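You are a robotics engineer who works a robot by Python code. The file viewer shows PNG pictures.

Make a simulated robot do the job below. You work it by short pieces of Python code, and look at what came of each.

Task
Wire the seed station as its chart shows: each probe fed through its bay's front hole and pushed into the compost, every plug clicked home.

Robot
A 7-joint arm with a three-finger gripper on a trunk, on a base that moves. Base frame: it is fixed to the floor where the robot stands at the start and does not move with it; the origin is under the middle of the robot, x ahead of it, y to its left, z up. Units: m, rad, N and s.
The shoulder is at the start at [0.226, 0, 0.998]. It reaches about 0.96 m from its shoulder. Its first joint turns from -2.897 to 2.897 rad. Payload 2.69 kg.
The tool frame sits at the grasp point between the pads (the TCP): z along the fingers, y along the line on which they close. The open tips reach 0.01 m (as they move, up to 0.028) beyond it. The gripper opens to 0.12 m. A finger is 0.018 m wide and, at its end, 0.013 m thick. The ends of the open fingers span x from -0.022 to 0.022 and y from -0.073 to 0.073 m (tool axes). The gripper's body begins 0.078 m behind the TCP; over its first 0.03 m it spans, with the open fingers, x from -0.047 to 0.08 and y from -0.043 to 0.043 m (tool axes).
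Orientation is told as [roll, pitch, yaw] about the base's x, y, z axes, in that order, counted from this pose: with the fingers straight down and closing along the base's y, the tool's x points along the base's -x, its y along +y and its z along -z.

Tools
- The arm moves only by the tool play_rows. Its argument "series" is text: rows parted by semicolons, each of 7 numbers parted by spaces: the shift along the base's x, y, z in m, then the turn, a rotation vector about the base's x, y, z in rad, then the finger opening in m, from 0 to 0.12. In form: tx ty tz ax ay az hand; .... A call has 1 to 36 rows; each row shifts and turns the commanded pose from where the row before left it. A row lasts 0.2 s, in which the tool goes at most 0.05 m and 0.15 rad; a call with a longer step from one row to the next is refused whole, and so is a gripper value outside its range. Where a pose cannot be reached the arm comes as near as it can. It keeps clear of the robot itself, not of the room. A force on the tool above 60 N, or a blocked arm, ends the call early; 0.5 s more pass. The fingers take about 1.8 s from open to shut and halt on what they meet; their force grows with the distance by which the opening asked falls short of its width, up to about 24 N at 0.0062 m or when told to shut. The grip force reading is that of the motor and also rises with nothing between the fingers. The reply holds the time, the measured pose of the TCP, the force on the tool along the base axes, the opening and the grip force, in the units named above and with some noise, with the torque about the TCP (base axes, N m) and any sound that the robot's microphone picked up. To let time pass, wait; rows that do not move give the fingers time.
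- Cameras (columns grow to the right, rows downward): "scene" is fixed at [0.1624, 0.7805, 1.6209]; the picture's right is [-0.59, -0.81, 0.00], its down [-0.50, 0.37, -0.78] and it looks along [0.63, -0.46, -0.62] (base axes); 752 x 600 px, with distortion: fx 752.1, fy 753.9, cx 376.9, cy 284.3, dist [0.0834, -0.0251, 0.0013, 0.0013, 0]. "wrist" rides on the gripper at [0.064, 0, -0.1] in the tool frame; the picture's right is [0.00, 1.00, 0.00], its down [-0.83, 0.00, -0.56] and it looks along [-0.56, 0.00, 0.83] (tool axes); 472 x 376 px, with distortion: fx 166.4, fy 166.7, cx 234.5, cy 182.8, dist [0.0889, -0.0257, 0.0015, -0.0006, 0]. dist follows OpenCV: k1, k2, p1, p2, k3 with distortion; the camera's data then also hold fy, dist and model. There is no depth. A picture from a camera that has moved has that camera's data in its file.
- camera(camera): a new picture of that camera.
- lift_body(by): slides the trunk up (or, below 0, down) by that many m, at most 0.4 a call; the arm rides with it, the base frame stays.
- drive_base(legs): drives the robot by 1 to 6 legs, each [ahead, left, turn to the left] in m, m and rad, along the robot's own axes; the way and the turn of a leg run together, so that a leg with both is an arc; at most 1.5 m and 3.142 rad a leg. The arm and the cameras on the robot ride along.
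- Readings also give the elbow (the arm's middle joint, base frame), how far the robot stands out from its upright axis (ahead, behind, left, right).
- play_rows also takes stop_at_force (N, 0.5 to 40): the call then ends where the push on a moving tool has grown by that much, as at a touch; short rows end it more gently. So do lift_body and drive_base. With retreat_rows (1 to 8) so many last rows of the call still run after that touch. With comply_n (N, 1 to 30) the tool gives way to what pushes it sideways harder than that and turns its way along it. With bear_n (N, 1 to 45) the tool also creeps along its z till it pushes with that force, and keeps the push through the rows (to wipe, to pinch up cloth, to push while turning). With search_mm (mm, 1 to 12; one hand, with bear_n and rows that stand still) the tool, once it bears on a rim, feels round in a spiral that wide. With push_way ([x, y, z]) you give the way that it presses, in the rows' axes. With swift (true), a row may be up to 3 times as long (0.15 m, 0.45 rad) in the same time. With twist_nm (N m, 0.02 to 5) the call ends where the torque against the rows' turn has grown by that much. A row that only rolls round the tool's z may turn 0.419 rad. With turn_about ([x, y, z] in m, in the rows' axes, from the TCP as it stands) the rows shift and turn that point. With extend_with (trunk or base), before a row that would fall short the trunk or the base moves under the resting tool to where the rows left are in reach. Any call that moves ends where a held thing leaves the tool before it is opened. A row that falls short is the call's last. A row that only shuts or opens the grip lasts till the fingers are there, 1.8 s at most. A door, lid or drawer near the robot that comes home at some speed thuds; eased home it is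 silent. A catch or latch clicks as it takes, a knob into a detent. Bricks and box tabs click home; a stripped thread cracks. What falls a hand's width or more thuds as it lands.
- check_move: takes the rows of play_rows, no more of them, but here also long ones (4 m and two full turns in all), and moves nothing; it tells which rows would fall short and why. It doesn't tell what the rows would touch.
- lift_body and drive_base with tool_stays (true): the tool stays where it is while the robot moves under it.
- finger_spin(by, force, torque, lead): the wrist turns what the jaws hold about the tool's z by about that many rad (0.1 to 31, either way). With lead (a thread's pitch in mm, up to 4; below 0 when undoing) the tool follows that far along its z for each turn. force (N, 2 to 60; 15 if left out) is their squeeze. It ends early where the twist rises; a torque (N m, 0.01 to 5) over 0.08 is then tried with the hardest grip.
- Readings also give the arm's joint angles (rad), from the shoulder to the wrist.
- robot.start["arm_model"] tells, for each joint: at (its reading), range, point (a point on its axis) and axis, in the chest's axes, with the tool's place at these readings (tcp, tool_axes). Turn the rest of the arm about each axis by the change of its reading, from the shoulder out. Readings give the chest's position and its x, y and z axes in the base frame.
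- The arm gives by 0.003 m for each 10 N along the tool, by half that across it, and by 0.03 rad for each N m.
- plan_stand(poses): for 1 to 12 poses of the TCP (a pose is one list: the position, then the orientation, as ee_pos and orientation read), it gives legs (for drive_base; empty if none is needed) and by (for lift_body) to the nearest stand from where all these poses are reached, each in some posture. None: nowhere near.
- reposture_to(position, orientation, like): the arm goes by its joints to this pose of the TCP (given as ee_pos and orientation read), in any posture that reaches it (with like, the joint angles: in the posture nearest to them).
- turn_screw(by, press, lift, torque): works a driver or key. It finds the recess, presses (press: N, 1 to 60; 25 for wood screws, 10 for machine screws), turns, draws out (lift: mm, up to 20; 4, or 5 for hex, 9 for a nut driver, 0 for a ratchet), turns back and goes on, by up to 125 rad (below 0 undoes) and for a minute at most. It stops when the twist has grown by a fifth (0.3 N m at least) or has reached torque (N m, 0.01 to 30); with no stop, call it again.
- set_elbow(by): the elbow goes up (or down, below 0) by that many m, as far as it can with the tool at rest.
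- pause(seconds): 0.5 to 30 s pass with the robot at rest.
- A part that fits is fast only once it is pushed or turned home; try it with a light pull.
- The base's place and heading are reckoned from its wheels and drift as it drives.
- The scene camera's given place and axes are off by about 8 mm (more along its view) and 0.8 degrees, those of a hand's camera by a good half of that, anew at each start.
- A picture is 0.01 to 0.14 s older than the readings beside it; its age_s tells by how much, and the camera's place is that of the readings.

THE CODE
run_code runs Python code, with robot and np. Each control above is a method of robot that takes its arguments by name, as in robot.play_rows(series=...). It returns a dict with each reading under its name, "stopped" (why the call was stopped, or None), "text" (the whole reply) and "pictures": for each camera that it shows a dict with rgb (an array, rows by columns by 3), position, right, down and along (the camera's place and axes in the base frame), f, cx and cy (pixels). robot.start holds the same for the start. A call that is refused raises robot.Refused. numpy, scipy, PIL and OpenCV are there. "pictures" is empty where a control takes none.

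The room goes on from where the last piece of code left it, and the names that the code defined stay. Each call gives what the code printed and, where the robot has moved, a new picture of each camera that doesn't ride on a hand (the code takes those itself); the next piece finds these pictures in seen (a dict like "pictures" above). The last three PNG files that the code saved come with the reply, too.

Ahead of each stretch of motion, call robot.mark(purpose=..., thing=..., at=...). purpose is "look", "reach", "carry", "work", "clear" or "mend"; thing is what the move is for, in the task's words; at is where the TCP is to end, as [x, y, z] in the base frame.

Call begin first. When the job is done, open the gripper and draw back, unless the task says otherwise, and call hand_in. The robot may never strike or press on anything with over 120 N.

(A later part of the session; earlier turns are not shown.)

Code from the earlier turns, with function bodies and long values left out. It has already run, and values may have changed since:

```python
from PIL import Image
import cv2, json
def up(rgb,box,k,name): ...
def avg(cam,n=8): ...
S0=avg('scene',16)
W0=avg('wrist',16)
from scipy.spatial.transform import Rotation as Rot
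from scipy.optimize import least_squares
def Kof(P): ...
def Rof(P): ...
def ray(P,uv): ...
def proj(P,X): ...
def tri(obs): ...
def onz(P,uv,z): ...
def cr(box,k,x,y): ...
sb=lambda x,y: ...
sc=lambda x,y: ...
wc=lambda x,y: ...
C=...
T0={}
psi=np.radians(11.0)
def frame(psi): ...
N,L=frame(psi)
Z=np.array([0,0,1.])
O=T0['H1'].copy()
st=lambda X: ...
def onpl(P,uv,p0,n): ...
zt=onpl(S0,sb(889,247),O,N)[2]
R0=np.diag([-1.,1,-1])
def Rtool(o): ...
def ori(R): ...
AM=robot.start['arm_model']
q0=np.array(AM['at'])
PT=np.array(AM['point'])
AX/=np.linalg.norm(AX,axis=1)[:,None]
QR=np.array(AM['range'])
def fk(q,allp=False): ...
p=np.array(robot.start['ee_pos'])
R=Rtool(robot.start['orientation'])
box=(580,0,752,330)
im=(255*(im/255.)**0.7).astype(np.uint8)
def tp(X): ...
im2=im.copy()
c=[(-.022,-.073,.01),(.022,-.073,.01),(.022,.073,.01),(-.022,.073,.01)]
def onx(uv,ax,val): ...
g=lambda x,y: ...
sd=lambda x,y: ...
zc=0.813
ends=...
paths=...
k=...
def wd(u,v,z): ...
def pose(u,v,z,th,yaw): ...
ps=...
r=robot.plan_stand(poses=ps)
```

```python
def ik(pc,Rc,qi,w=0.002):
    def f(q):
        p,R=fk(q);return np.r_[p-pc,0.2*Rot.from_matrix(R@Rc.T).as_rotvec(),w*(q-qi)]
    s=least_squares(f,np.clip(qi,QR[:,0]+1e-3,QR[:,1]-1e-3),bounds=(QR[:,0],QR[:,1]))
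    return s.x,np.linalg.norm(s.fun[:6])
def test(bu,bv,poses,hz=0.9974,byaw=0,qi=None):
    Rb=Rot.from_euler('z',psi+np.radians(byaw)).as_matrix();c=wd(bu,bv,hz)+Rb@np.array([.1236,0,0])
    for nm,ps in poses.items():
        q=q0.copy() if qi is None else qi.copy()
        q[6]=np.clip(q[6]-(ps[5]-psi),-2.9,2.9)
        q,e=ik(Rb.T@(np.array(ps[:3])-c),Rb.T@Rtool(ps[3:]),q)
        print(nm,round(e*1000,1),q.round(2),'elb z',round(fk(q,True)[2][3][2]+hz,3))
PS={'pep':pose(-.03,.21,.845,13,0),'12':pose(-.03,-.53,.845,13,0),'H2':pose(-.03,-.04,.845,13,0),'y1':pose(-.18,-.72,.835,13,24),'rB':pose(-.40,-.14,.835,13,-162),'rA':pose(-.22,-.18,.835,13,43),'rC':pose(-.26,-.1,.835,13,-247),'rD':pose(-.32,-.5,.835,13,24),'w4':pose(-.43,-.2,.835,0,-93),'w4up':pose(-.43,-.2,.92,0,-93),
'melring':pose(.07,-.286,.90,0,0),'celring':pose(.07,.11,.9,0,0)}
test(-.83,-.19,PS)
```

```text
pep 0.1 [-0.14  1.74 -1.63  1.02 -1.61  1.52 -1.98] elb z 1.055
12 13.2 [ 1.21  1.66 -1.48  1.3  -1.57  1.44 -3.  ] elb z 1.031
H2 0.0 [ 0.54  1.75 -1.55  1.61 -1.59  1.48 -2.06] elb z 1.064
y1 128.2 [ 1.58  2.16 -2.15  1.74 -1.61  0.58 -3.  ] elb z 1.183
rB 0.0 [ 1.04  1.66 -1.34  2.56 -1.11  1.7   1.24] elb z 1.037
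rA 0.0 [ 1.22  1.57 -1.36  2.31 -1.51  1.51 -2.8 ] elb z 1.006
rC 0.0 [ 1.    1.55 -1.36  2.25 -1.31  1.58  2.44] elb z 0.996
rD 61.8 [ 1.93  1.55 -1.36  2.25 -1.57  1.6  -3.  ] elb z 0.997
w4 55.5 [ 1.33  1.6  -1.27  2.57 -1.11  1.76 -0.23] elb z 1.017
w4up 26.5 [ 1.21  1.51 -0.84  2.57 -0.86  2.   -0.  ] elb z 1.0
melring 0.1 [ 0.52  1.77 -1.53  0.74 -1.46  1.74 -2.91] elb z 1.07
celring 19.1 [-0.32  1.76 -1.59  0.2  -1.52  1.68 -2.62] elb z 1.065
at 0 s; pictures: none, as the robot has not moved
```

```python
print('chart foot',st(onz(S0,(383,210),0.80)),st(onz(S0,(509,133),0.80)),'printer',st(onz(S0,(535,172),0.8)),st(onz(S0,(580,190),0.8)))
def legto(bxy,head,cur):
    d=np.array(bxy[:2])-np.array(cur[:2]);t=head-cur[2];a=-(cur[2]+t/2)
    s=1 if abs(t)<1e-6 else np.sin(t/2)/(t/2)
    return [float((np.cos(a)*d[0]-np.sin(a)*d[1])/s),float((np.sin(a)*d[0]+np.cos(a)*d[1])/s),float(t)]
tgt=wd(-.85,-.33,0);leg=legto(tgt,psi,robot.start['robot x, y, heading']);print(leg)
robot.mark(purpose='reach',thing='yellow power lead',at=list(wd(-.40,-.14,1.16)))
r=robot.drive_base(legs=[leg]);print(r['text'])
W1=avg('wrist',8);r1=r
up(W1['rgb'],(0,0,472,376),3,'a.png')
```

```text
chart foot [ 0.0348 -0.6014  0.8   ] [ 0.0411 -1.0398  0.8   ] printer [-0.1031 -0.9311  0.8   ] [-0.2118 -0.9318  0.8   ]
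[0.2679570944448762, 0.10186036539864357, 0.19198621771937624]
time_s: 2.2
ee_pos: [0.6959, 0.4076, 1.1605]
orientation: [0.004, 0.0, 0.192]
contact_force: [-0.7, -0.7, 0.3]
moment: [0.02, 0.03, 0.03]
grip_width: 0.12
grip_force: 0.0
joint angles: [0.545, 2.161, -0.84, 1.777, -0.756, 2.011, -1.484]
elbow: [0.759, 0.0983, 1.2214]
trunk travel left (down, up): [-0.575, 0.038]
robot x, y, heading: [0.2594, 0.13, 0.187]
stands out: [0.561, 0.306, 0.306, 0.306]
chest position: [0.3832, 0.1547, 0.9982]
chest axes: [[0.9817, 0.1906, -0.0003], [-0.1906, 0.9817, 0.0], [0.0003, 0.0001, 1.0]]
at 2 s; pictures: scene, a.png
```

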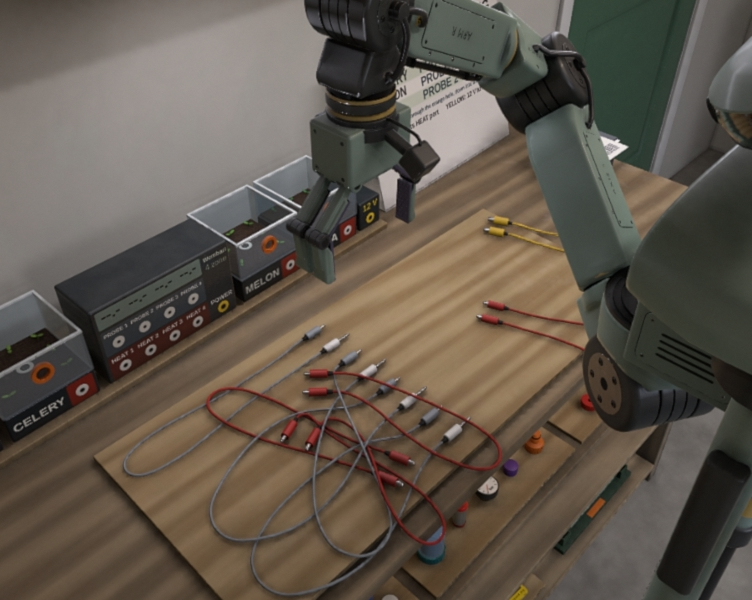

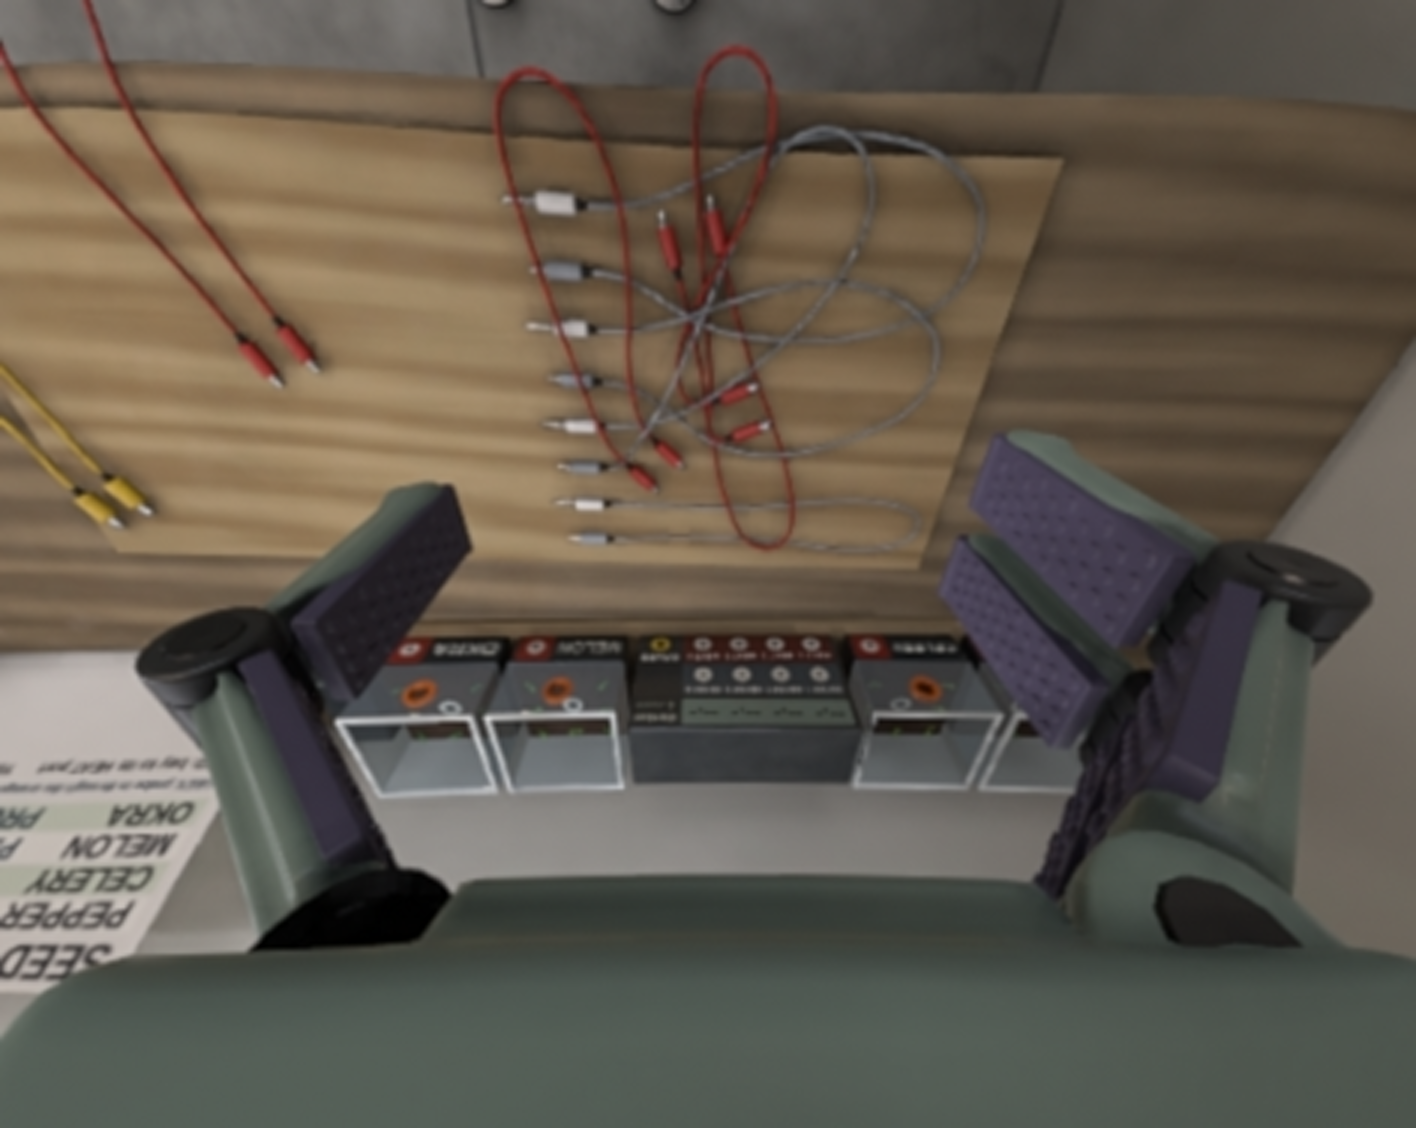

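```python
def chest(r): return np.array(r['chest position']),np.array(r['chest axes']).T
def ikw(r,ps,qi,w=0.002):
    c,Rb=chest(r);return ik(Rb.T@(np.array(ps[:3])-c),Rb.T@Rtool(ps[3:]),np.array(qi,float),w)
c,Rb=chest(r1)
qf=np.array([1.2,2.0,-1.3,1.2,1.7,-1.7,0.0])
for nm,ps in {'y1up':pose(-.21,-.72,.93,12,24),**PS}.items():
    qi=qf.copy();qi[6]=np.clip(1-(ps[5]-psi) if ps[5]-psi>-2.5 else 1-(ps[5]-psi+2*np.pi),-2.9,2.9)
    q,e=ikw(r1,ps,qi);print(nm,round(e*1e3,1),q.round(2),st(c+Rb@fk(q,True)[2][3]))
    if nm=='y1up':qy=q
qa=np.array(r1['joint angles'])
for t in np.linspace(0,1,9):
    p_,R_,pts=fk(qa+(qy-qa)*t,True);print(round(t,2),st(c+Rb@p_),R_[:,2],st(c+Rb@pts[3]))
```

```text
y1up 0.0 [ 1.58  1.67 -1.26  1.48  1.75 -1.7  -0.47] [-0.5927 -0.6806  1.0455]
pep 25.3 [-0.68  1.67 -1.58  0.2   1.41 -1.42  0.88] [-0.3659 -0.0706  1.0331]
12 0.0 [ 1.1   1.67 -1.49  1.46  1.58 -1.45  0.37] [-0.4297 -0.6267  1.0379]
H2 0.0 [ 0.18  1.72 -1.56  1.31  1.51 -1.52  1.14] [-0.266  -0.3513  1.0529]
y1 0.0 [ 1.55  1.58 -1.41  1.48  1.67 -1.53 -0.48] [-0.5806 -0.6824  1.0067]
rB 0.0 [ 0.58  1.9  -1.49  2.34  2.09 -1.43 -1.74] [-0.3194 -0.4803  1.1178]
rA 0.0 [ 0.84  1.72 -1.45  2.21  1.63 -1.39  0.65] [-0.3587 -0.5637  1.0563]
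rC 0.0 [ 0.62  1.7  -1.47  2.08  1.85 -1.4  -0.52] [-0.3127 -0.5028  1.0495]
rD 0.0 [ 1.85  1.57 -1.35  2.39  1.7  -1.5   0.13] [-0.6887 -0.6788  1.0049]
w4 36.8 [ 0.99  2.16 -1.42  2.57  2.18 -1.12  3.  ] [-0.4321 -0.5518  1.2039]
w4up 23.3 [ 1.17  2.16 -1.03  2.55  2.37 -1.29  3.  ] [-0.4812 -0.5765  1.2144]
melring 0.1 [ 0.26  1.75 -1.5   0.63  1.62 -1.76  0.37] [-0.272  -0.3818  1.0657]
celring 68.0 [-0.46  1.73 -1.47  0.2   1.48 -1.49  0.66] [-0.3201 -0.1343  1.0591]
0.0 [-0.3672 -0.1333  1.1602] [ 0.0012  0.003  -1.    ] [-0.3643 -0.4491  1.218 ]
0.12 [-0.3812 -0.0704  1.1907] [-0.3342  0.4831 -0.8093] [-0.3713 -0.4889  1.1989]
0.25 [-0.3329 -0.0415  1.2868] [-0.3588  0.8768 -0.3203] [-0.3855 -0.5281  1.1789]
0.38 [-0.2092 -0.092   1.3862] [-0.0054  0.9793  0.2023] [-0.4065 -0.5652  1.1582]
0.5 [-0.0582 -0.2361  1.417 ] [0.5306 0.7171 0.4519] [-0.434  -0.5991  1.1367]
0.62 [ 0.0433 -0.434   1.3441] [0.9286 0.2449 0.2788] [-0.4674 -0.6285  1.1146]
0.75 [ 0.0428 -0.6108  1.1925] [ 0.9678 -0.136  -0.2119] [-0.5057 -0.6524  1.092 ]
0.88 [-0.0567 -0.7073  1.0315] [ 0.6589 -0.1893 -0.728 ] [-0.5478 -0.67    1.0689]
1.0 [-0.21 -0.72  0.93] [ 0.1902  0.0846 -0.9781] [-0.5927 -0.6806  1.0455]
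at 2 s; pictures: none, as the robot has not moved
```

```python
ps=pose(-.21,-.72,.95,12,24)
qy,e=ikw(r1,ps,[1.5,1.95,-1.3,1.5,1.8,-1.5,-0.4]);print(qy,e)
robot.mark(purpose='reach',thing='yellow plug',at=ps[:3])
try:
    r=robot.reposture_to(position=ps[:3],orientation=ps[3:],like=list(qy));print(r['text'])
except robot.Refused as ex: print('refused',ex)
```

```text
[ 1.6024  1.816  -1.3675  1.4545  1.8996 -1.6121 -0.5024] 5.254002508980345e-06
time_s: 7.7
ee_pos: [0.9633, -0.1371, 0.9506]
orientation: [0.0, -0.212, 0.606]
contact_force: [-0.2, 0.9, 0.1]
moment: [-0.02, 0.0, 0.02]
grip_width: 0.12
grip_force: 0.1
joint angles: [1.59, 1.77, -1.312, 1.452, 1.847, -1.662, -0.485]
elbow: [0.5753, -0.1636, 1.0758]
trunk travel left (down, up): [-0.575, 0.038]
robot x, y, heading: [0.2598, 0.1303, 0.187]
stands out: [0.678, 0.306, 0.306, 0.477]
chest position: [0.3841, 0.1548, 0.9964]
chest axes: [[0.9816, 0.1907, 0.0], [-0.1907, 0.9816, 0.0], [0.0, 0.0, 1.0]]
at 8 s; pictures: scene
```

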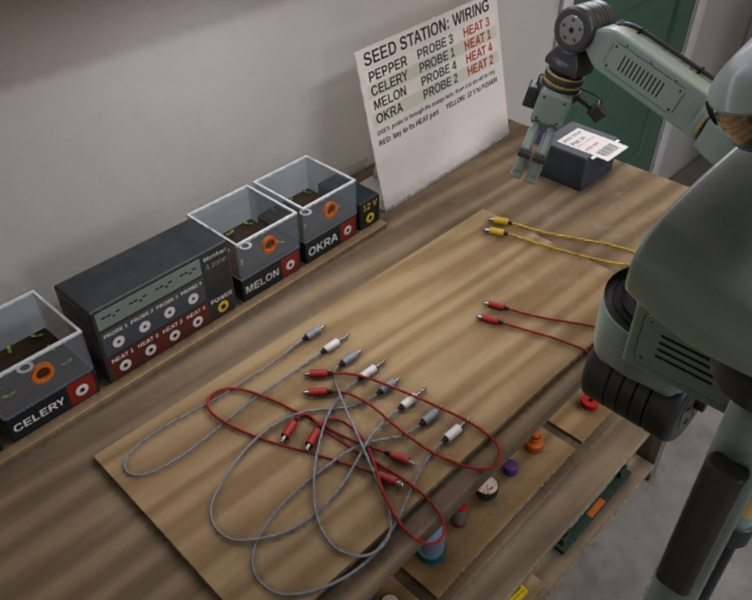

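```python
W2=avg('wrist',8);r2=r;S2=avg('scene',6)
up(W2['rgb'],(0,0,472,376),3,'a.png')
up(S2['rgb'],(470,0,650,260),4,'b.png')
print({k:v for k,v in W2.items() if k!='rgb'})
for P_,r_ in ((W0,robot.start),(W1,r1),(W2,r2)):
    R=Rtool(r_['orientation']);print(R.T@(P_['position']-np.array(r_['ee_pos'])),R.T@P_['along'],R.T@P_['right'])
print([robot.camera(camera='wrist')['pictures']['wrist']['position'] for i in range(4)])
print([robot.camera(camera='wrist')['pictures']['wrist']['along'] for i in range(4)])
print(robot.camera(camera='wrist')['text'])
```

```text
{'position': array([ 0.8959, -0.1845,  1.0335]), 'right': array([-0.5743,  0.8186,  0.0002]), 'down': array([0.5707, 0.4002, 0.7169]), 'along': array([ 0.5869,  0.4119, -0.6971]), 'f': 166.4, 'cx': 234.5, 'cy': 182.8, 'fy': 166.7, 'dist': array([ 0.0889, -0.0257,  0.0015, -0.0006,  0.    ]), 'model': 'radial', 'age_s': 0.04}
[ 0.0622 -0.0003 -0.0991] [-0.5522  0.0039  0.8337] [ 0.0045  1.     -0.0018]
[ 0.0623  0.0013 -0.0995] [-0.5564  0.0026  0.8309] [ 0.0042  1.     -0.0003]
[ 0.0631 -0.0006 -0.0984] [-0.5543  0.0043  0.8324] [ 0.0056  0.9999 -0.0014]
[array([ 0.8959, -0.1845,  1.0335]), array([ 0.8959, -0.1845,  1.0335]), array([ 0.8959, -0.1845,  1.0335]), array([ 0.8959, -0.1845,  1.0335])]
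[array([ 0.5869,  0.4119, -0.6971]), array([ 0.5869,  0.4119, -0.6971]), array([ 0.5869,  0.4119, -0.6971]), array([ 0.5869,  0.4119, -0.6971])]
taken
at 8 s; pictures: a.png, b.png
```

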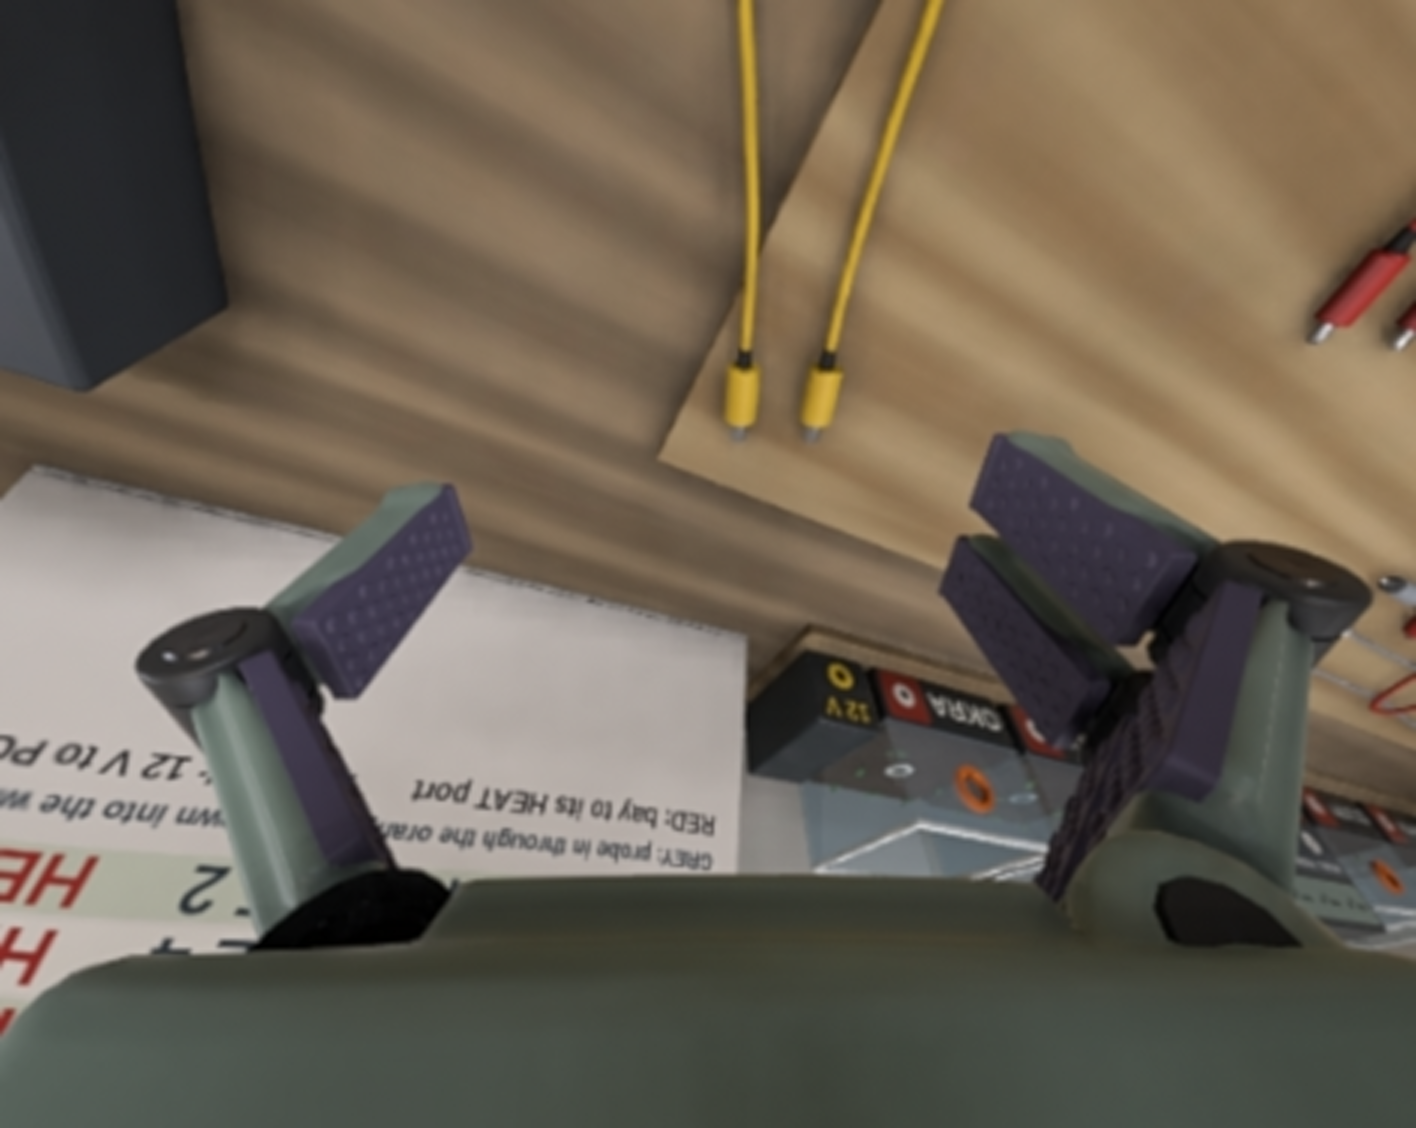

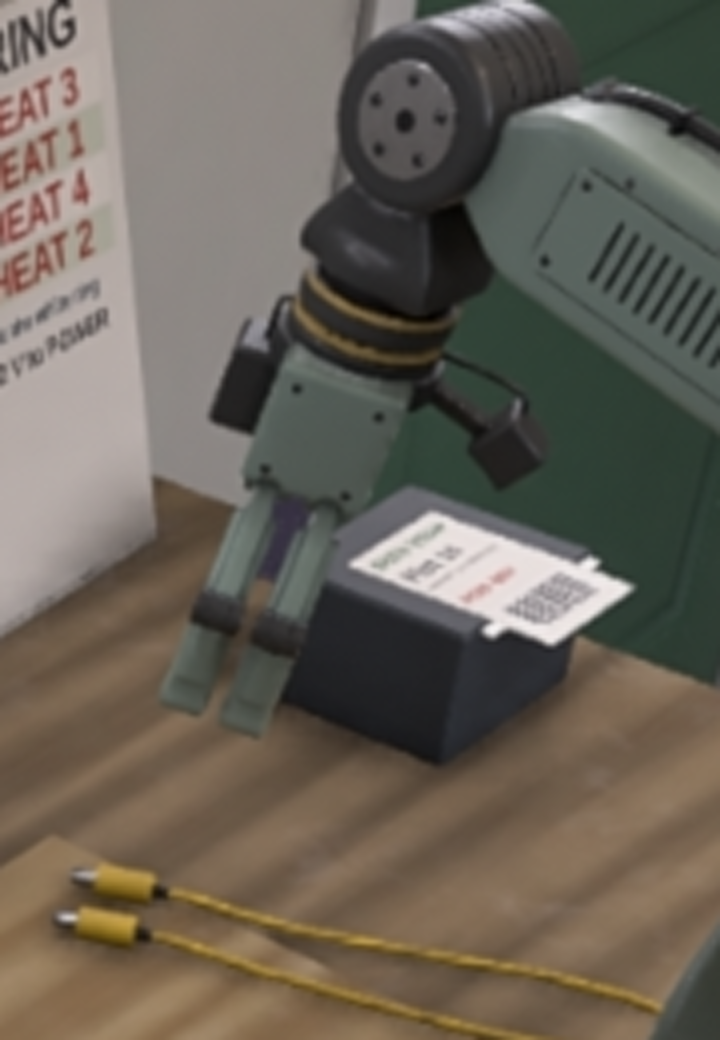

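```python
from scipy.interpolate import PchipInterpolator
from scipy.spatial.transform import Slerp
class G: pass
G.r=r;G.p=np.array(ps[:3]);G.R=Rtool(ps[3:]);G.w=0.12
def Rty(th,yaw,roll=0): return (Rot.from_euler('z',psi+np.radians(yaw))*Rot.from_euler('y',-np.radians(th))*Rot.from_euler('x',np.radians(roll))).as_matrix()@R0
def mkrows(wps,vmax=0.04,amax=0.13,ease=True,nmin=1):
    # wps: list of (pos,R,opening); None keeps the former
    P=[G.p];Rs=[G.R];Wd=[G.w]
    for p_,R_,w_ in wps:
        P.append(P[-1] if p_ is None else np.array(p_,float));Rs.append(Rs[-1] if R_ is None else R_);Wd.append(Wd[-1] if w_ is None else w_)
    P=np.array(P);rv=[Rot.from_matrix(Rs[i+1]@Rs[i].T).as_rotvec() for i in range(len(wps))]
    cost=[max(np.linalg.norm(P[i+1]-P[i])/vmax,np.linalg.norm(rv[i])/amax,abs(Wd[i+1]-Wd[i])/0.02,0.7) for i in range(len(wps))]
    s=np.r_[0,np.cumsum(cost)];f=PchipInterpolator(s,P)
    n=max(nmin,int(np.ceil(s[-1]+(1.6 if ease and s[-1]>1.01 else 0))))
    while True:
        wt=np.ones(n)
        if ease and n>=3:
            wt[0]=.5;wt[-1]=.35
            if n>=6: wt[1]=.85;wt[-2]=.7
        ss=np.r_[0,np.cumsum(wt)]/wt.sum()*s[-1]
        pp=f(ss);RR=Slerp(s,Rot.from_matrix(np.array(Rs)))(np.clip(ss,0,s[-1]));ww=np.interp(ss,s,Wd)
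        dp=np.diff(pp,axis=0);dr=(RR[1:]*RR[:-1].inv()).as_rotvec()
        if np.linalg.norm(dp,axis=1).max()<0.0495 and np.linalg.norm(dr,axis=1).max()<0.148: break
        n+=1
    return np.c_[dp,dr,ww[1:]]
def ser(rows): return '; '.join(' '.join('%.6f'%x for x in a) for a in rows)
def rep(r):
    R=Rtool(r['orientation']);z=R[:,2];x=-R[:,0]
    print('t',r['time_s'],'st',st(np.array(r['ee_pos'])),'err',((np.array(r['ee_pos'])-G.p)*1e3).round(1),'rerr',np.degrees(Rot.from_matrix(R@G.R.T).as_rotvec()).round(1),'F',np.array([np.dot(r['contact_force'],a) for a in (N,L,Z)]).round(1),'w',r['grip_width'],r['grip_force'],'elb',st(np.array(r['elbow'])).round(2),'q',np.round(r['joint angles'],2),'stop:',r['stopped'])
    std=('time_s','ee_pos','orientation','contact_force','moment','grip_','joint angles','elbow','trunk travel','robot x','stands out','chest')
    for l in r['text'].split('\n'):
        if not l.startswith(std): print('   >>',l)
def play(rows,**kw):
    rows=np.array(rows,float)
    for i in range(0,len(rows),36):
        rr=rows[i:i+36];r=robot.play_rows(series=ser(rr),**kw);G.r=r
        for a in rr: G.p=G.p+a[:3];G.R=Rot.from_rotvec(a[3:6]).as_matrix()@G.R
        G.w=rr[-1,6]
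        if r['stopped'] or 'bear_n' in kw or 'comply_n' in kw: G.p=np.array(r['ee_pos']);G.R=Rtool(r['orientation'])
        rep(r)
        if r['stopped']: break
    return r
def go(*wps,vmax=0.04,amax=0.13,ease=True,nmin=1,chk=True,**kw):
    rows=mkrows(wps,vmax,amax,ease,nmin)
    return play(rows,**kw)
def check(*wps):
    rows=mkrows(wps);print(len(rows),robot.check_move(series=ser(rows[:36]))['text'])
def grip(w,n=1): return play([[0,0,0,0,0,0,w]]*n)
VW={}
def snap(name,n=6,box=(0,0,472,376),k=3,fn='a.png'):
    P=avg('wrist',n);P['r']=G.r;P['cp']=G.p.copy();P['cR']=G.R.copy();VW[name]=P
    if fn: up(P['rgb'],box,k,fn)
    return P
f3=lambda x,y:cr((0,0),3,x,y)
for z in (0.808,0.813): print(st(onz(W2,f3(742,396),z)),st(onz(W2,f3(821,398),z)))
print(tri([(W2,f3(742,396)),(W1,f3(96,508))]),tri([(W2,f3(839,676)),(S0,sb(1110,263))]))
Y=onz(W2,f3(742,396),0.811)
t=Y+np.array([0,0,0.065])-0.02*np.array([np.cos(psi+.42),np.sin(psi+.42),0])
robot.mark(purpose='reach',thing='yellow plug',at=list(t))
go((t,Rty(6,24),0.032))
snap('y1a',fn='a.png');S3=avg('scene',6);up(S3['rgb'],(450,60,630,260),5,'b.png')
```

```text
[-0.178  -0.6865  0.808 ] [-0.1925 -0.6506  0.808 ]
[-0.1803 -0.688   0.813 ] [-0.1945 -0.6529  0.813 ]
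(array([ 0.9808, -0.1044,  0.8252]), [0.6, 0.6]) (array([1.1217, 0.0979, 0.8367]), [4.4, 4.4])
t 9.4 st [-0.1972 -0.6955  0.8755] err [ 0.4  0.2 -0.5] rerr [ 0.1 -0.1  0.2] F [-0.3 -1.2 -0.4] w 0.0327 0.1 elb [-0.58 -0.68  1.05] q [ 1.54  1.71 -1.42  1.54  1.75 -1.62 -0.4 ] stop: None
   >> joints allow a turn about the tool's z of: [3.316, -2.618]
at 9 s; pictures: scene, a.png, b.png
```

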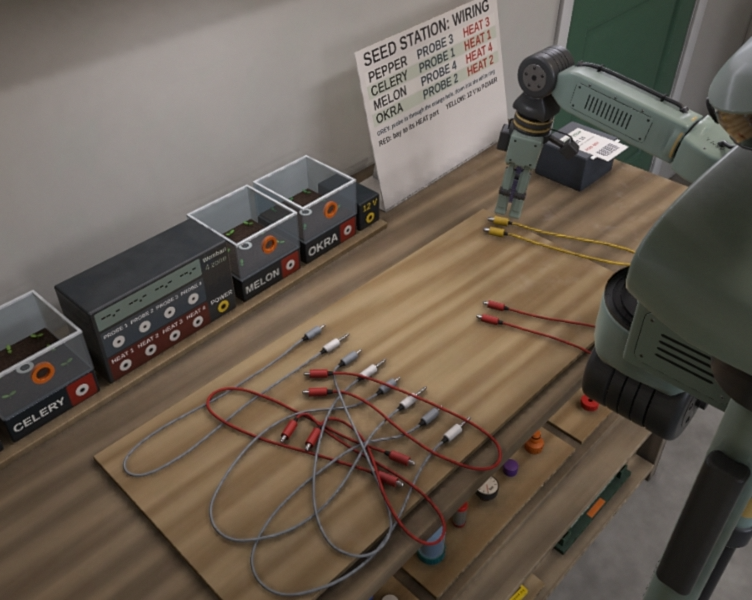

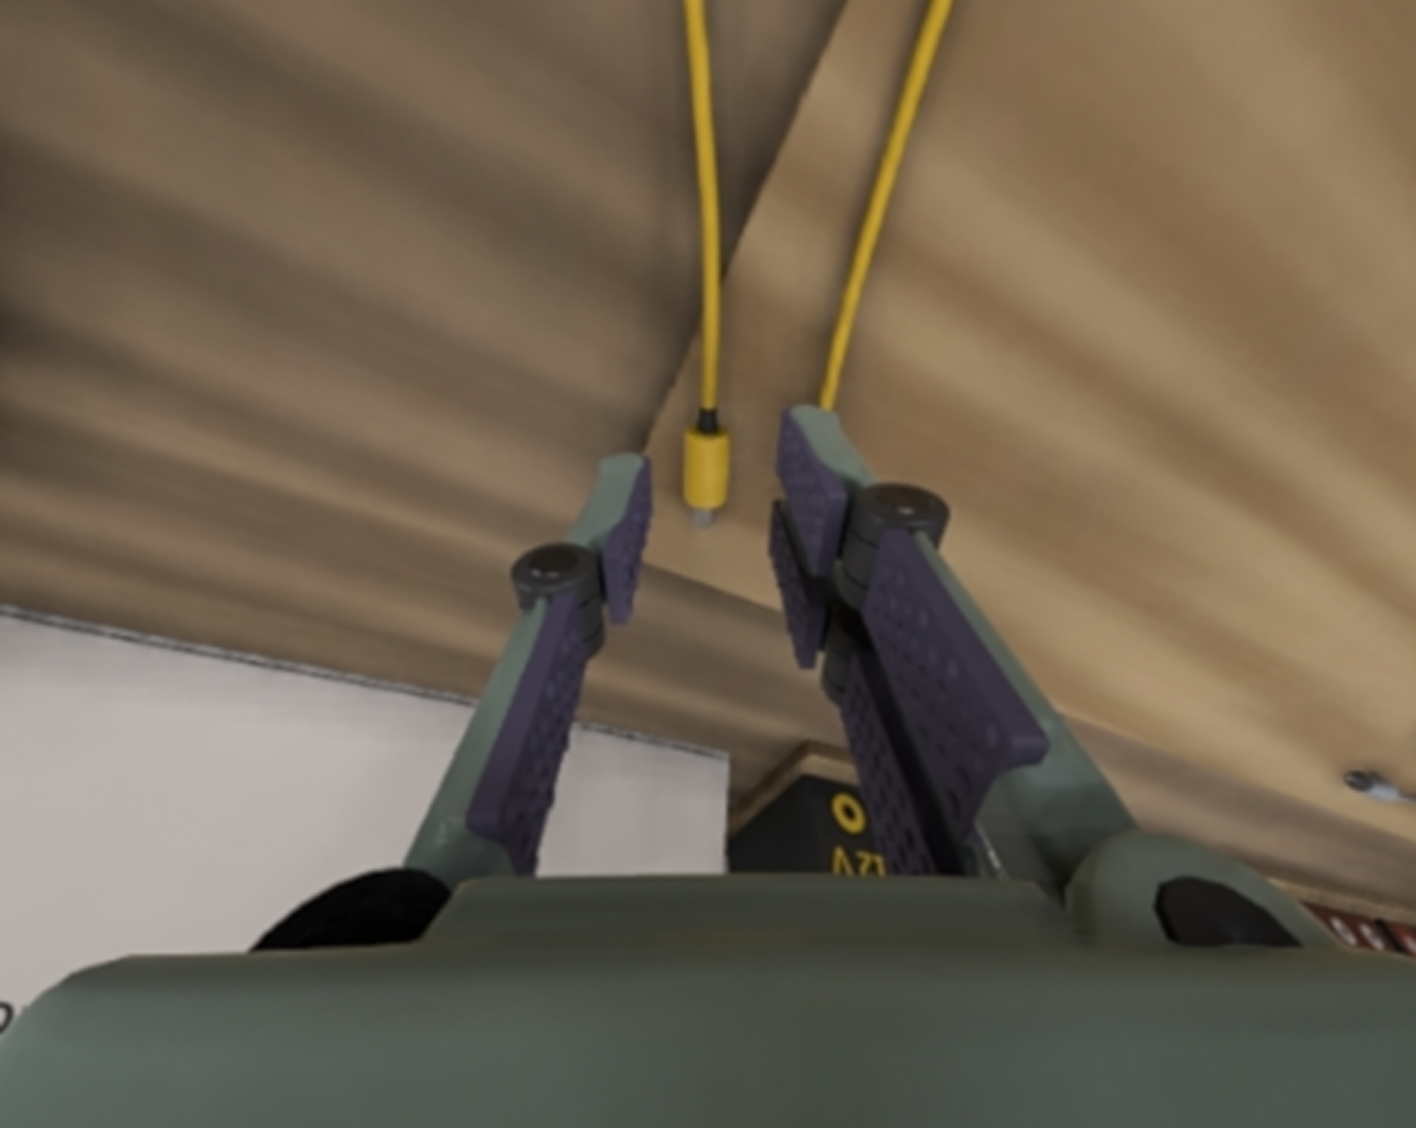

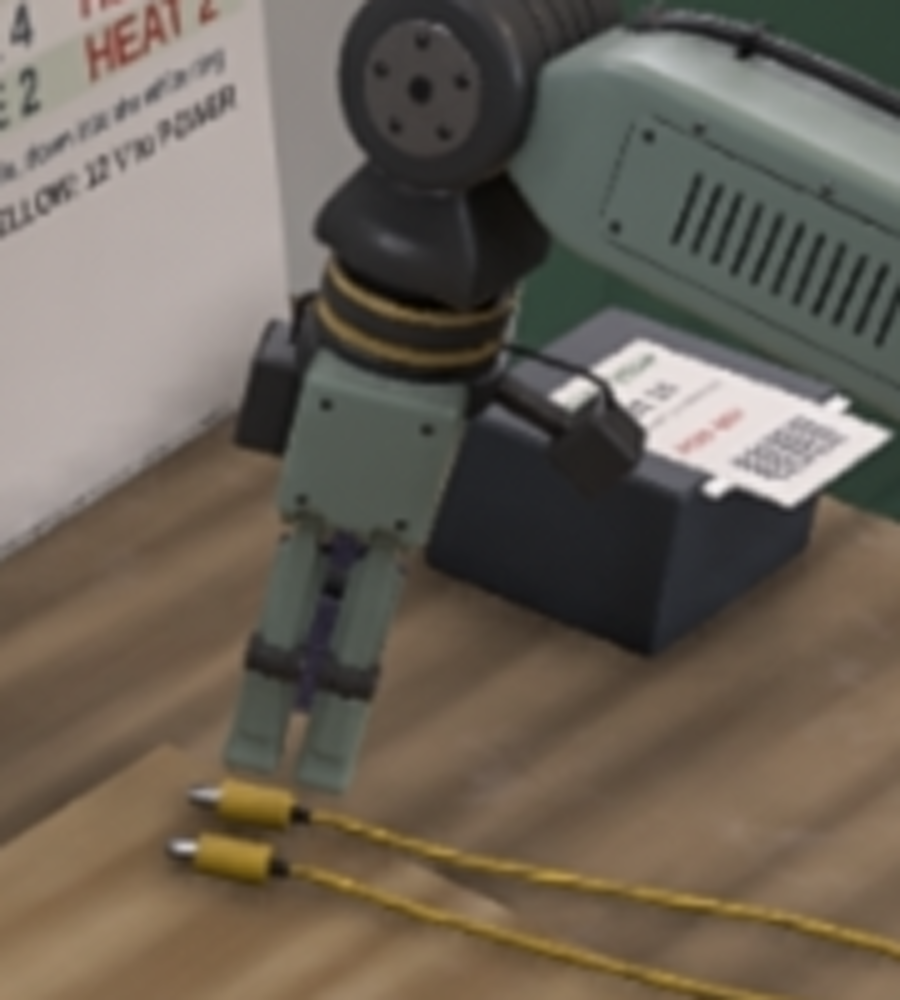

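```python
from scipy.ndimage import map_coordinates, gaussian_filter
from scipy.optimize import minimize
def fmap(rgb,kind):
    a=rgb.astype(float);r_,g_,b_=a[...,0],a[...,1],a[...,2]
    if kind=='white': return np.minimum(g_,b_)
    if kind=='yellow': return (r_+g_)/2-b_
    if kind=='orange': return r_-b_
    if kind=='red': return r_-(g_+b_)/2
def ringfit(P,X,kind,uv0=None,rm=0.0064,ro=0.0118,ri=0.0,axes=None,rad=3,F=None):
    F=fmap(P['rgb'],kind) if F is None else F
    a1,a2=axes if axes is not None else (L,Z)
    t=np.linspace(0,2*np.pi,32,endpoint=False);circ=np.outer(np.cos(t),a1)+np.outer(np.sin(t),a2)
    c=proj(P,X)[0]
    pin=np.vstack([proj(P,X+circ*rm*k)-c for k in (0.8,1,1.2)]);po=proj(P,X+circ*ro)-c;pi_=proj(P,X+circ*max(ri,1e-4))-c
    c0=c if uv0 is None else np.array(uv0,float)
    x0,y0=int(c0[0])-50,int(c0[1])-50;x0=max(x0,0);y0=max(y0,0);Fs=F[y0:y0+100,x0:x0+100]
    from scipy.ndimage import spline_filter
    Fs=spline_filter(Fs)
    sm=lambda pts,c:map_coordinates(Fs,[pts[:,1]+c[1]-y0,pts[:,0]+c[0]-x0],order=3,prefilter=False,mode='nearest').mean()
    sc_=lambda c:-(sm(pin,c)-0.75*sm(po,c)-0.25*sm(pi_,c))
    best=min(((sc_(c0+[i,j]),i,j) for i in np.arange(-rad,rad+.1,1) for j in np.arange(-rad,rad+.1,1)))
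    s=minimize(sc_,c0+best[1:],method='Nelder-Mead',options={'xatol':.01,'fatol':.01,'initial_simplex':c0+best[1:]+np.array([[0,0],[.5,0],[0,.5]])})
    return s.x,-s.fun
T0['celH']=wd(0,.0687,.826);T0['celO']=wd(0,.1088,.89)
W0['r']=robot.start;W1['r']=r1;W2['r']=r2;VW.update(W0=W0,W1=W1,W2=W2)
OBS={'S':{k:v[0] for k,v in C.items() if v[0] and v[1]},'W0':{k:v[1] for k,v in C.items() if v[0] and v[1]}}
OBS['S'].update(celH=sb(246,779),celO=sb(128,729),y1=sd(207,283),y2=sd(187,326))
OBS['W0'].update(y1=wc(110,559),y2=wc(139,545))
OBS['W1']={k:f3(*v) for k,v in dict(okraH=(410,648),melonH=(536,646),power=(659,644),H4=(703,643),H3=(739,643),H2=(775,643),H1=(811,643),P4=(703,674),P3=(741,674),P2=(780,674),P1=(819,674),celH=(869,646),celO=(925,688),melonO=(558,690),okraO=(419,692),
 g1=(594,538),w1=(589,505),g2=(586,467),w2=(580,426),g4=(565,271),w4=(556,203),rA1=(643,477),rA2=(668,454),rB1=(669,246),rD1=(258,360),rD2=(296,346),y1=(96,508),y2=(127,494)).items()}
OBS['W2']={k:f3(*v) for k,v in {'12V':(839,676),'okraH':(903,694),'okraO':(975,790),'y1':(742,396),'y2':(821,398),'rD1':(1366,289)}.items()}
OBS['y1a']={k:f3(*v) for k,v in {'12V':(848,812),'y1':(706,468)}.items()}
kinds={k:('yellow' if k in('12V','power') else 'orange' if k.endswith('O') else 'white') for k in ['12V','okraH','melonH','power','H1','H2','H3','H4','P1','P2','P3','P4','celH','okraO','melonO','celO','pepH','pepO']}
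def rfit(P,k,X,uv0=None,rad=2):
    if kinds[k]=='orange': return ringfit(P,X,'orange',uv0,rm=.0125,ro=.019,ri=.005,rad=rad)
    return ringfit(P,X,kinds[k],uv0,rad=rad)
for vn,ob in OBS.items():
    P=S0 if vn=='S' else VW[vn]
    for k in ob:
        if k in kinds:
            uv,s_=rfit(P,k,T0[k],ob[k],1);print(vn,k,(uv-ob[k]).round(1),round(s_),end=' | ');ob[k]=uv
    print()
up(S0['rgb'],(630,120,720,210),8,'a.png');up(seen['scene']['rgb'],(490,120,560,190),8,'b.png')
```

```text
S 12V [ 0.2 -0.4] 42 | S okraH [-0.   0.4] 87 | S melonH [0.  0.3] 100 | S power [-0.1  0. ] 48 | S H4 [-0.2  0.1] 105 | S H3 [ 0.2 -0.1] 107 | S H2 [0.2 0.1] 110 | S H1 [ 0.3 -0.1] 110 | S P4 [-0.1 -0.1] 93 | S P3 [0.2 0.2] 96 | S P2 [ 0.2 -0.2] 95 | S P1 [ 0.4 -0.2] 97 | S okraO [-0.   0.1] 71 | S melonO [0. 0.] 75 | S celH [0.2 0. ] 112 | S celO [ 0.2 -0.1] 85 | 
W0 12V [ 0.2 -0.1] 14 | W0 okraH [-0.  0.] 35 | W0 melonH [-0.3  0. ] 37 | W0 power [0.2 0.3] 15 | W0 H4 [-0.1  0. ] 40 | W0 H3 [-0.1  0. ] 43 | W0 H2 [-0.1 -0.1] 41 | W0 H1 [-0.1 -0.1] 42 | W0 P4 [-0.1  0.1] 44 | W0 P3 [-0.1 -0.1] 45 | W0 P2 [-0.1 -0. ] 45 | W0 P1 [ 0.1 -0.1] 45 | W0 okraO [-0.1 -0.1] 30 | W0 melonO [ 0.1 -0.2] 34 | 
W1 okraH [-0.1  0.3] 44 | W1 melonH [-0.1  0.2] 36 | W1 power [0.4 0. ] 12 | W1 H4 [-0.2  0.1] 38 | W1 H3 [-0.2  0.1] 36 | W1 H2 [-0.1  0.1] 39 | W1 H1 [-0.1  0.1] 38 | W1 P4 [-0.1 -0. ] 43 | W1 P3 [ 0.2 -0.1] 42 | W1 P2 [ 0.1 -0.1] 39 | W1 P1 [-0.  -0.1] 40 | W1 celH [ 0.1 -0.2] 34 | W1 celO [-0.1  0. ] 31 | W1 melonO [-0.3 -0.1] 34 | W1 okraO [0.  0.3] 41 | 
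W2 12V [0.5 0. ] 36 | W2 okraH [0.3 0.2] 69 | W2 okraO [-0.2 -0.5] 62 | 
y1a 12V [0.2 0.2] 44 |
at 9 s; pictures: a.png, b.png
```

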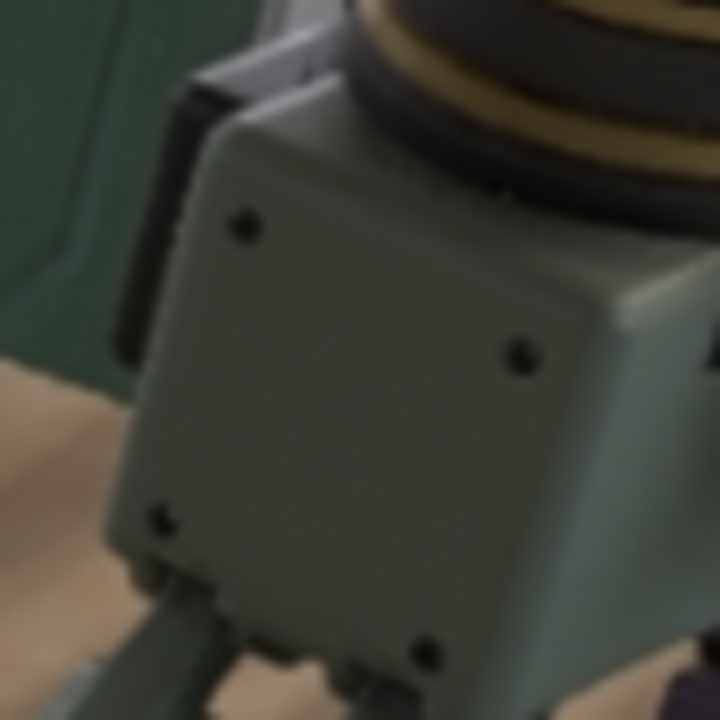

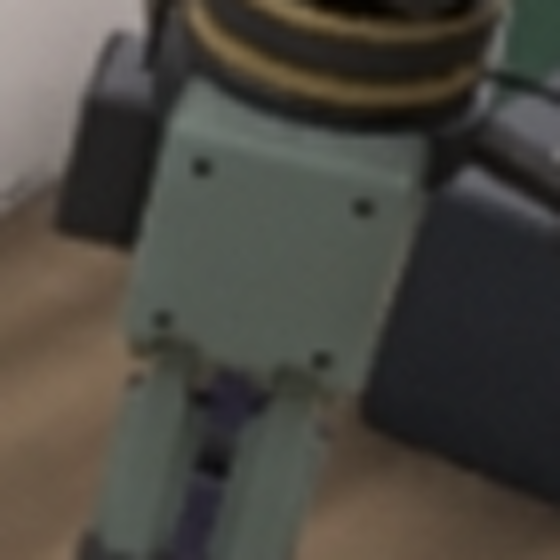

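```python
def mkcam(P,pos,R):
    Q=dict(P);Q['position']=pos;Q['right'],Q['down'],Q['along']=R[:,0],R[:,1],R[:,2];return Q
# nominal mount from the readings
ms=[];
for P_ in (W0,W1,W2,VW['y1a']):
    R=Rtool(P_['r']['orientation']);ms.append((R.T@(P_['position']-np.array(P_['r']['ee_pos'])),R.T@Rof(P_)))
MP=np.mean([m[0] for m in ms],0);MR=Rot.from_matrix([m[1] for m in ms]).mean().as_matrix()
def toolpose(P):
    # mean of the pose reading and the pose implied by the camera's data
    R1=Rtool(P['r']['orientation']);p1=np.array(P['r']['ee_pos'])
    R2=Rof(P)@MR.T;p2=P['position']-R2@MP
    return (p1+p2)/2,Rot.from_matrix([R1,R2]).mean().as_matrix()
for n_,P_ in VW.items(): P_['stand']=0 if n_=='W0' else 1
SCR={'W0':[cr((630,120),8,*a) for a in ((245,227),(521,356),(163,521),(427,653))],'W2':[cr((470,0),4,*a) for a in ((297,388),(378,417),(265,470),(346,496))],'y1a':[cr((490,120),8,*a) for a in ((202,166),(364,207),(162,319),(322,359))]}
FING=[(0,-1,.009,(455,487)),(0,-1,-.009,(472,545)),(0,1,.022,(993,437)),(0,1,.004,(971,503)),(0,1,-.004,(955,540)),(0,1,-.022,(940,592)),
(1,-1,.009,(650,462)),(1,-1,-.009,(652,510)),(1,1,.022,(780,412)),(1,1,.004,(777,470)),(1,1,-.004,(772,503)),(1,1,-.022,(769,548))]
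STC={0:np.zeros(3),1:np.array([.26,.13,0])}
T0['y1']=wd(-.17,-.714,.813);T0['y2']=wd(-.185,-.678,.813)
def pr(P,pos,R,X):
    Xc=(np.atleast_2d(X)-pos)@R;x=Xc[:,0]/Xc[:,2];y=Xc[:,1]/Xc[:,2];k1,k2,p1,p2,_=P['dist'];r2=x*x+y*y;f=1+k1*r2+k2*r2*r2
    return np.c_[P['f']*(x*f+2*p1*x*y+p2*(r2+2*x*x))+P['cx'],P['fy']*(y*f+p1*(r2+2*y*y)+2*p2*x*y)+P['cy']]
RV=lambda v:Rot.from_rotvec(v).as_matrix()
def BA(verbose=True):
    names=sorted({k for ob in OBS.values() for k in ob});views=[v for v in OBS if v!='S']
    views+= [v for v in SCR if v not in views]
    ns=max(STC);TP={v:toolpose(VW[v]) for v in views}
    def unpack(x):
        i=18;so={0:np.zeros(3)}
        for s_ in range(1,ns+1): so[s_]=x[i:i+3];i+=3
        vd={v:x[i+6*j:i+6*j+6] for j,v in enumerate(views)};i+=6*len(views)
        pts={k:x[i+3*j:i+3*j+3] for j,k in enumerate(names)}
        return x[:6],x[6:12],x[12:18],so,vd,pts
    def f(x,det=False):
        ds,dw,h,so,vd,pts=unpack(x);res=[ds[:3]/.006,ds[3:]/.010,dw[:3]/.003,dw[3:]/.006,(h-[.017,.043,-.125,-.092,.01,.028])/[.01,.002,.02,.02,.001,.001]];D={}
        for s_ in range(1,ns+1): res.append(so[s_]/[.008,.008,.01])
        sp=S0['position']+ds[:3];sR=RV(ds[3:])@Rof(S0);mp=MP+dw[:3];mR=RV(dw[3:])@MR
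        for v in ['S']+views:
            if v=='S': pos,R,P=sp,sR,S0
            else:
                P=VW[v];p_,R_=TP[v];s_=P['stand'];Rs=RV([0,0,so[s_][2]])
                p_=Rs@(p_-STC[s_])+STC[s_]+np.r_[so[s_][:2],0]+vd[v][:3];R_=RV(vd[v][3:])@Rs@R_;res.append(vd[v]/[.0005,.0005,.0005,.002,.002,.002])
                pos,R=p_+R_@mp,R_@mR
                if v in SCR:
                    X=np.array([[-h[0],h[1],h[2]],[h[0],h[1],h[2]],[-h[0],h[1],h[3]],[h[0],h[1],h[3]]])@R_.T+p_
                    e=pr(S0,sp,sR,X)-np.array(SCR[v]);res.append(e.ravel()/.25);D['scr'+v]=e
            if v in OBS and OBS[v]:
                ks=list(OBS[v]);e=pr(P,pos,R,np.array([pts[k] for k in ks]))-np.array([OBS[v][k] for k in ks])
                sg=np.array([.15 if k in kinds and kinds[k]!='orange' else .5 for k in ks]);res.append((e/sg[:,None]).ravel());D[v]=e
        X=np.array([[x_*(1-.0007/abs(x_)) if abs(x_)>.005 else x_*1.15,s_*(.06,.0162)[o],h[4+o]-.0005] for o,s_,x_,uv in FING]);e=pr(W0,mp,mR,X)-np.array([f3(*a[3]) for a in FING]);res.append(e.ravel()/1.0);D['fing']=e
        for grp in (['H1','H2','H3','H4','power'],['P1','P2','P3','P4'],['okraH','melonH','celH','pepH'],['okraO','melonO','celO','pepO']):
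            zz=np.array([pts[k][2] for k in grp if k in pts]);res.append((zz-zz.mean())/.0002)
        fr=np.array([pts[k] for k in kinds if k in pts and kinds[k]!='orange']);fr=fr[:,:2]-fr[:,:2].mean(0);a=np.polyfit(fr@L[:2],fr@N[:2],1);res.append((np.polyval(a,fr@L[:2])-fr@N[:2])/.0005)
        return D if det else np.concatenate(res)
    x0=np.r_[np.zeros(12),[.017,.043,-.125,-.092,.01,.028],np.zeros(3*ns+6*len(views)),np.concatenate([T0[k] for k in names])]
    s=least_squares(f,x0,x_scale=.001,loss='soft_l1',f_scale=2)
    ds,dw,h,so,vd,pts=unpack(s.x);cov=np.linalg.inv(s.jac.T@s.jac);sd_=np.sqrt(np.diag(cov))
    G.sp=S0['position']+ds[:3];G.sR=RV(ds[3:])@Rof(S0);G.mp=MP+dw[:3];G.mR=RV(dw[3:])@MR;G.so=so;G.pts=pts;T0.update(pts)
    if verbose:
        print('cost',s.cost,'scene',ds,'wrist',dw,'+-',sd_[6:12],'mp',G.mp,'h',h,'so',so)
        for k,e in f(s.x,True).items(): print(k,np.abs(e).max().round(2),np.sqrt((e**2).mean()).round(2),end=' | ')
        print();print('pt sd',sd_[-3:])
    return s
def torep(X,s_): return RV([0,0,-G.so[s_][2]])@(X-STC[s_]-np.r_[G.so[s_][:2],0])+STC[s_]
s=BA()
for k,X in G.pts.items(): print(k,st(torep(X,1)))
```

```text
cost 34.911162480433646 scene [ 0.0114 -0.0146 -0.0128  0.0037  0.0085  0.0002] wrist [-0.0009 -0.0038  0.002  -0.0072  0.0025 -0.0057] +- [0.0004 0.0004 0.0009 0.0019 0.0025 0.0021] mp [ 0.062  -0.0042 -0.0972] h [ 0.0169  0.0421 -0.1291 -0.093   0.0095  0.028 ] so {0: array([0., 0., 0.]), 1: array([-0.0061, -0.0006,  0.0015])}
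S 0.77 0.17 | scrW0 0.25 0.12 | W0 0.47 0.17 | W1 0.49 0.16 | scrW2 0.43 0.2 | W2 0.37 0.17 | scry1a 0.14 0.08 | y1a 0.09 0.05 | fing 1.32 0.77 | 
pt sd [0.0017 0.0018 0.0015]
12V [-0.0123 -0.5191  0.832 ]
H1 [-0.0148 -0.0049  0.8316]
H2 [-0.0146 -0.0469  0.8315]
H3 [-0.0143 -0.0889  0.8315]
H4 [-0.0142 -0.131   0.8315]
P1 [-0.0148 -0.0049  0.8775]
P2 [-0.0146 -0.0469  0.8776]
P3 [-0.0143 -0.0888  0.8775]
P4 [-0.0141 -0.131   0.8775]
celH [-0.015   0.0622  0.8336]
celO [-0.0152  0.101   0.896 ]
g1 [-0.1509 -0.2449  0.8172]
g2 [-0.2306 -0.2424  0.8183]
g3 [-0.3092 -0.24    0.8176]
g4 [-0.3891 -0.2381  0.8173]
melonH [-0.0131 -0.3222  0.8335]
melonO [-0.0127 -0.2834  0.896 ]
okraH [-0.0125 -0.4603  0.8335]
okraO [-0.0121 -0.4213  0.896 ]
power [-0.0137 -0.18    0.8316]
rA1 [-0.2196 -0.1903  0.8175]
rA2 [-0.2438 -0.1653  0.816 ]
rB1 [-0.405  -0.1585  0.8168]
rB2 [-0.4159 -0.1248  0.8163]
rD1 [-0.3176 -0.4904  0.8161]
rD2 [-0.3289 -0.4588  0.8137]
w1 [-0.1909 -0.2438  0.8178]
w2 [-0.2701 -0.2425  0.8178]
w3 [-0.3511 -0.2383  0.8191]
w4 [-0.4297 -0.2373  0.8181]
y1 [-0.1829 -0.6916  0.8182]
y2 [-0.1968 -0.6575  0.8178]
at 9 s; pictures: none, as the robot has not moved
```

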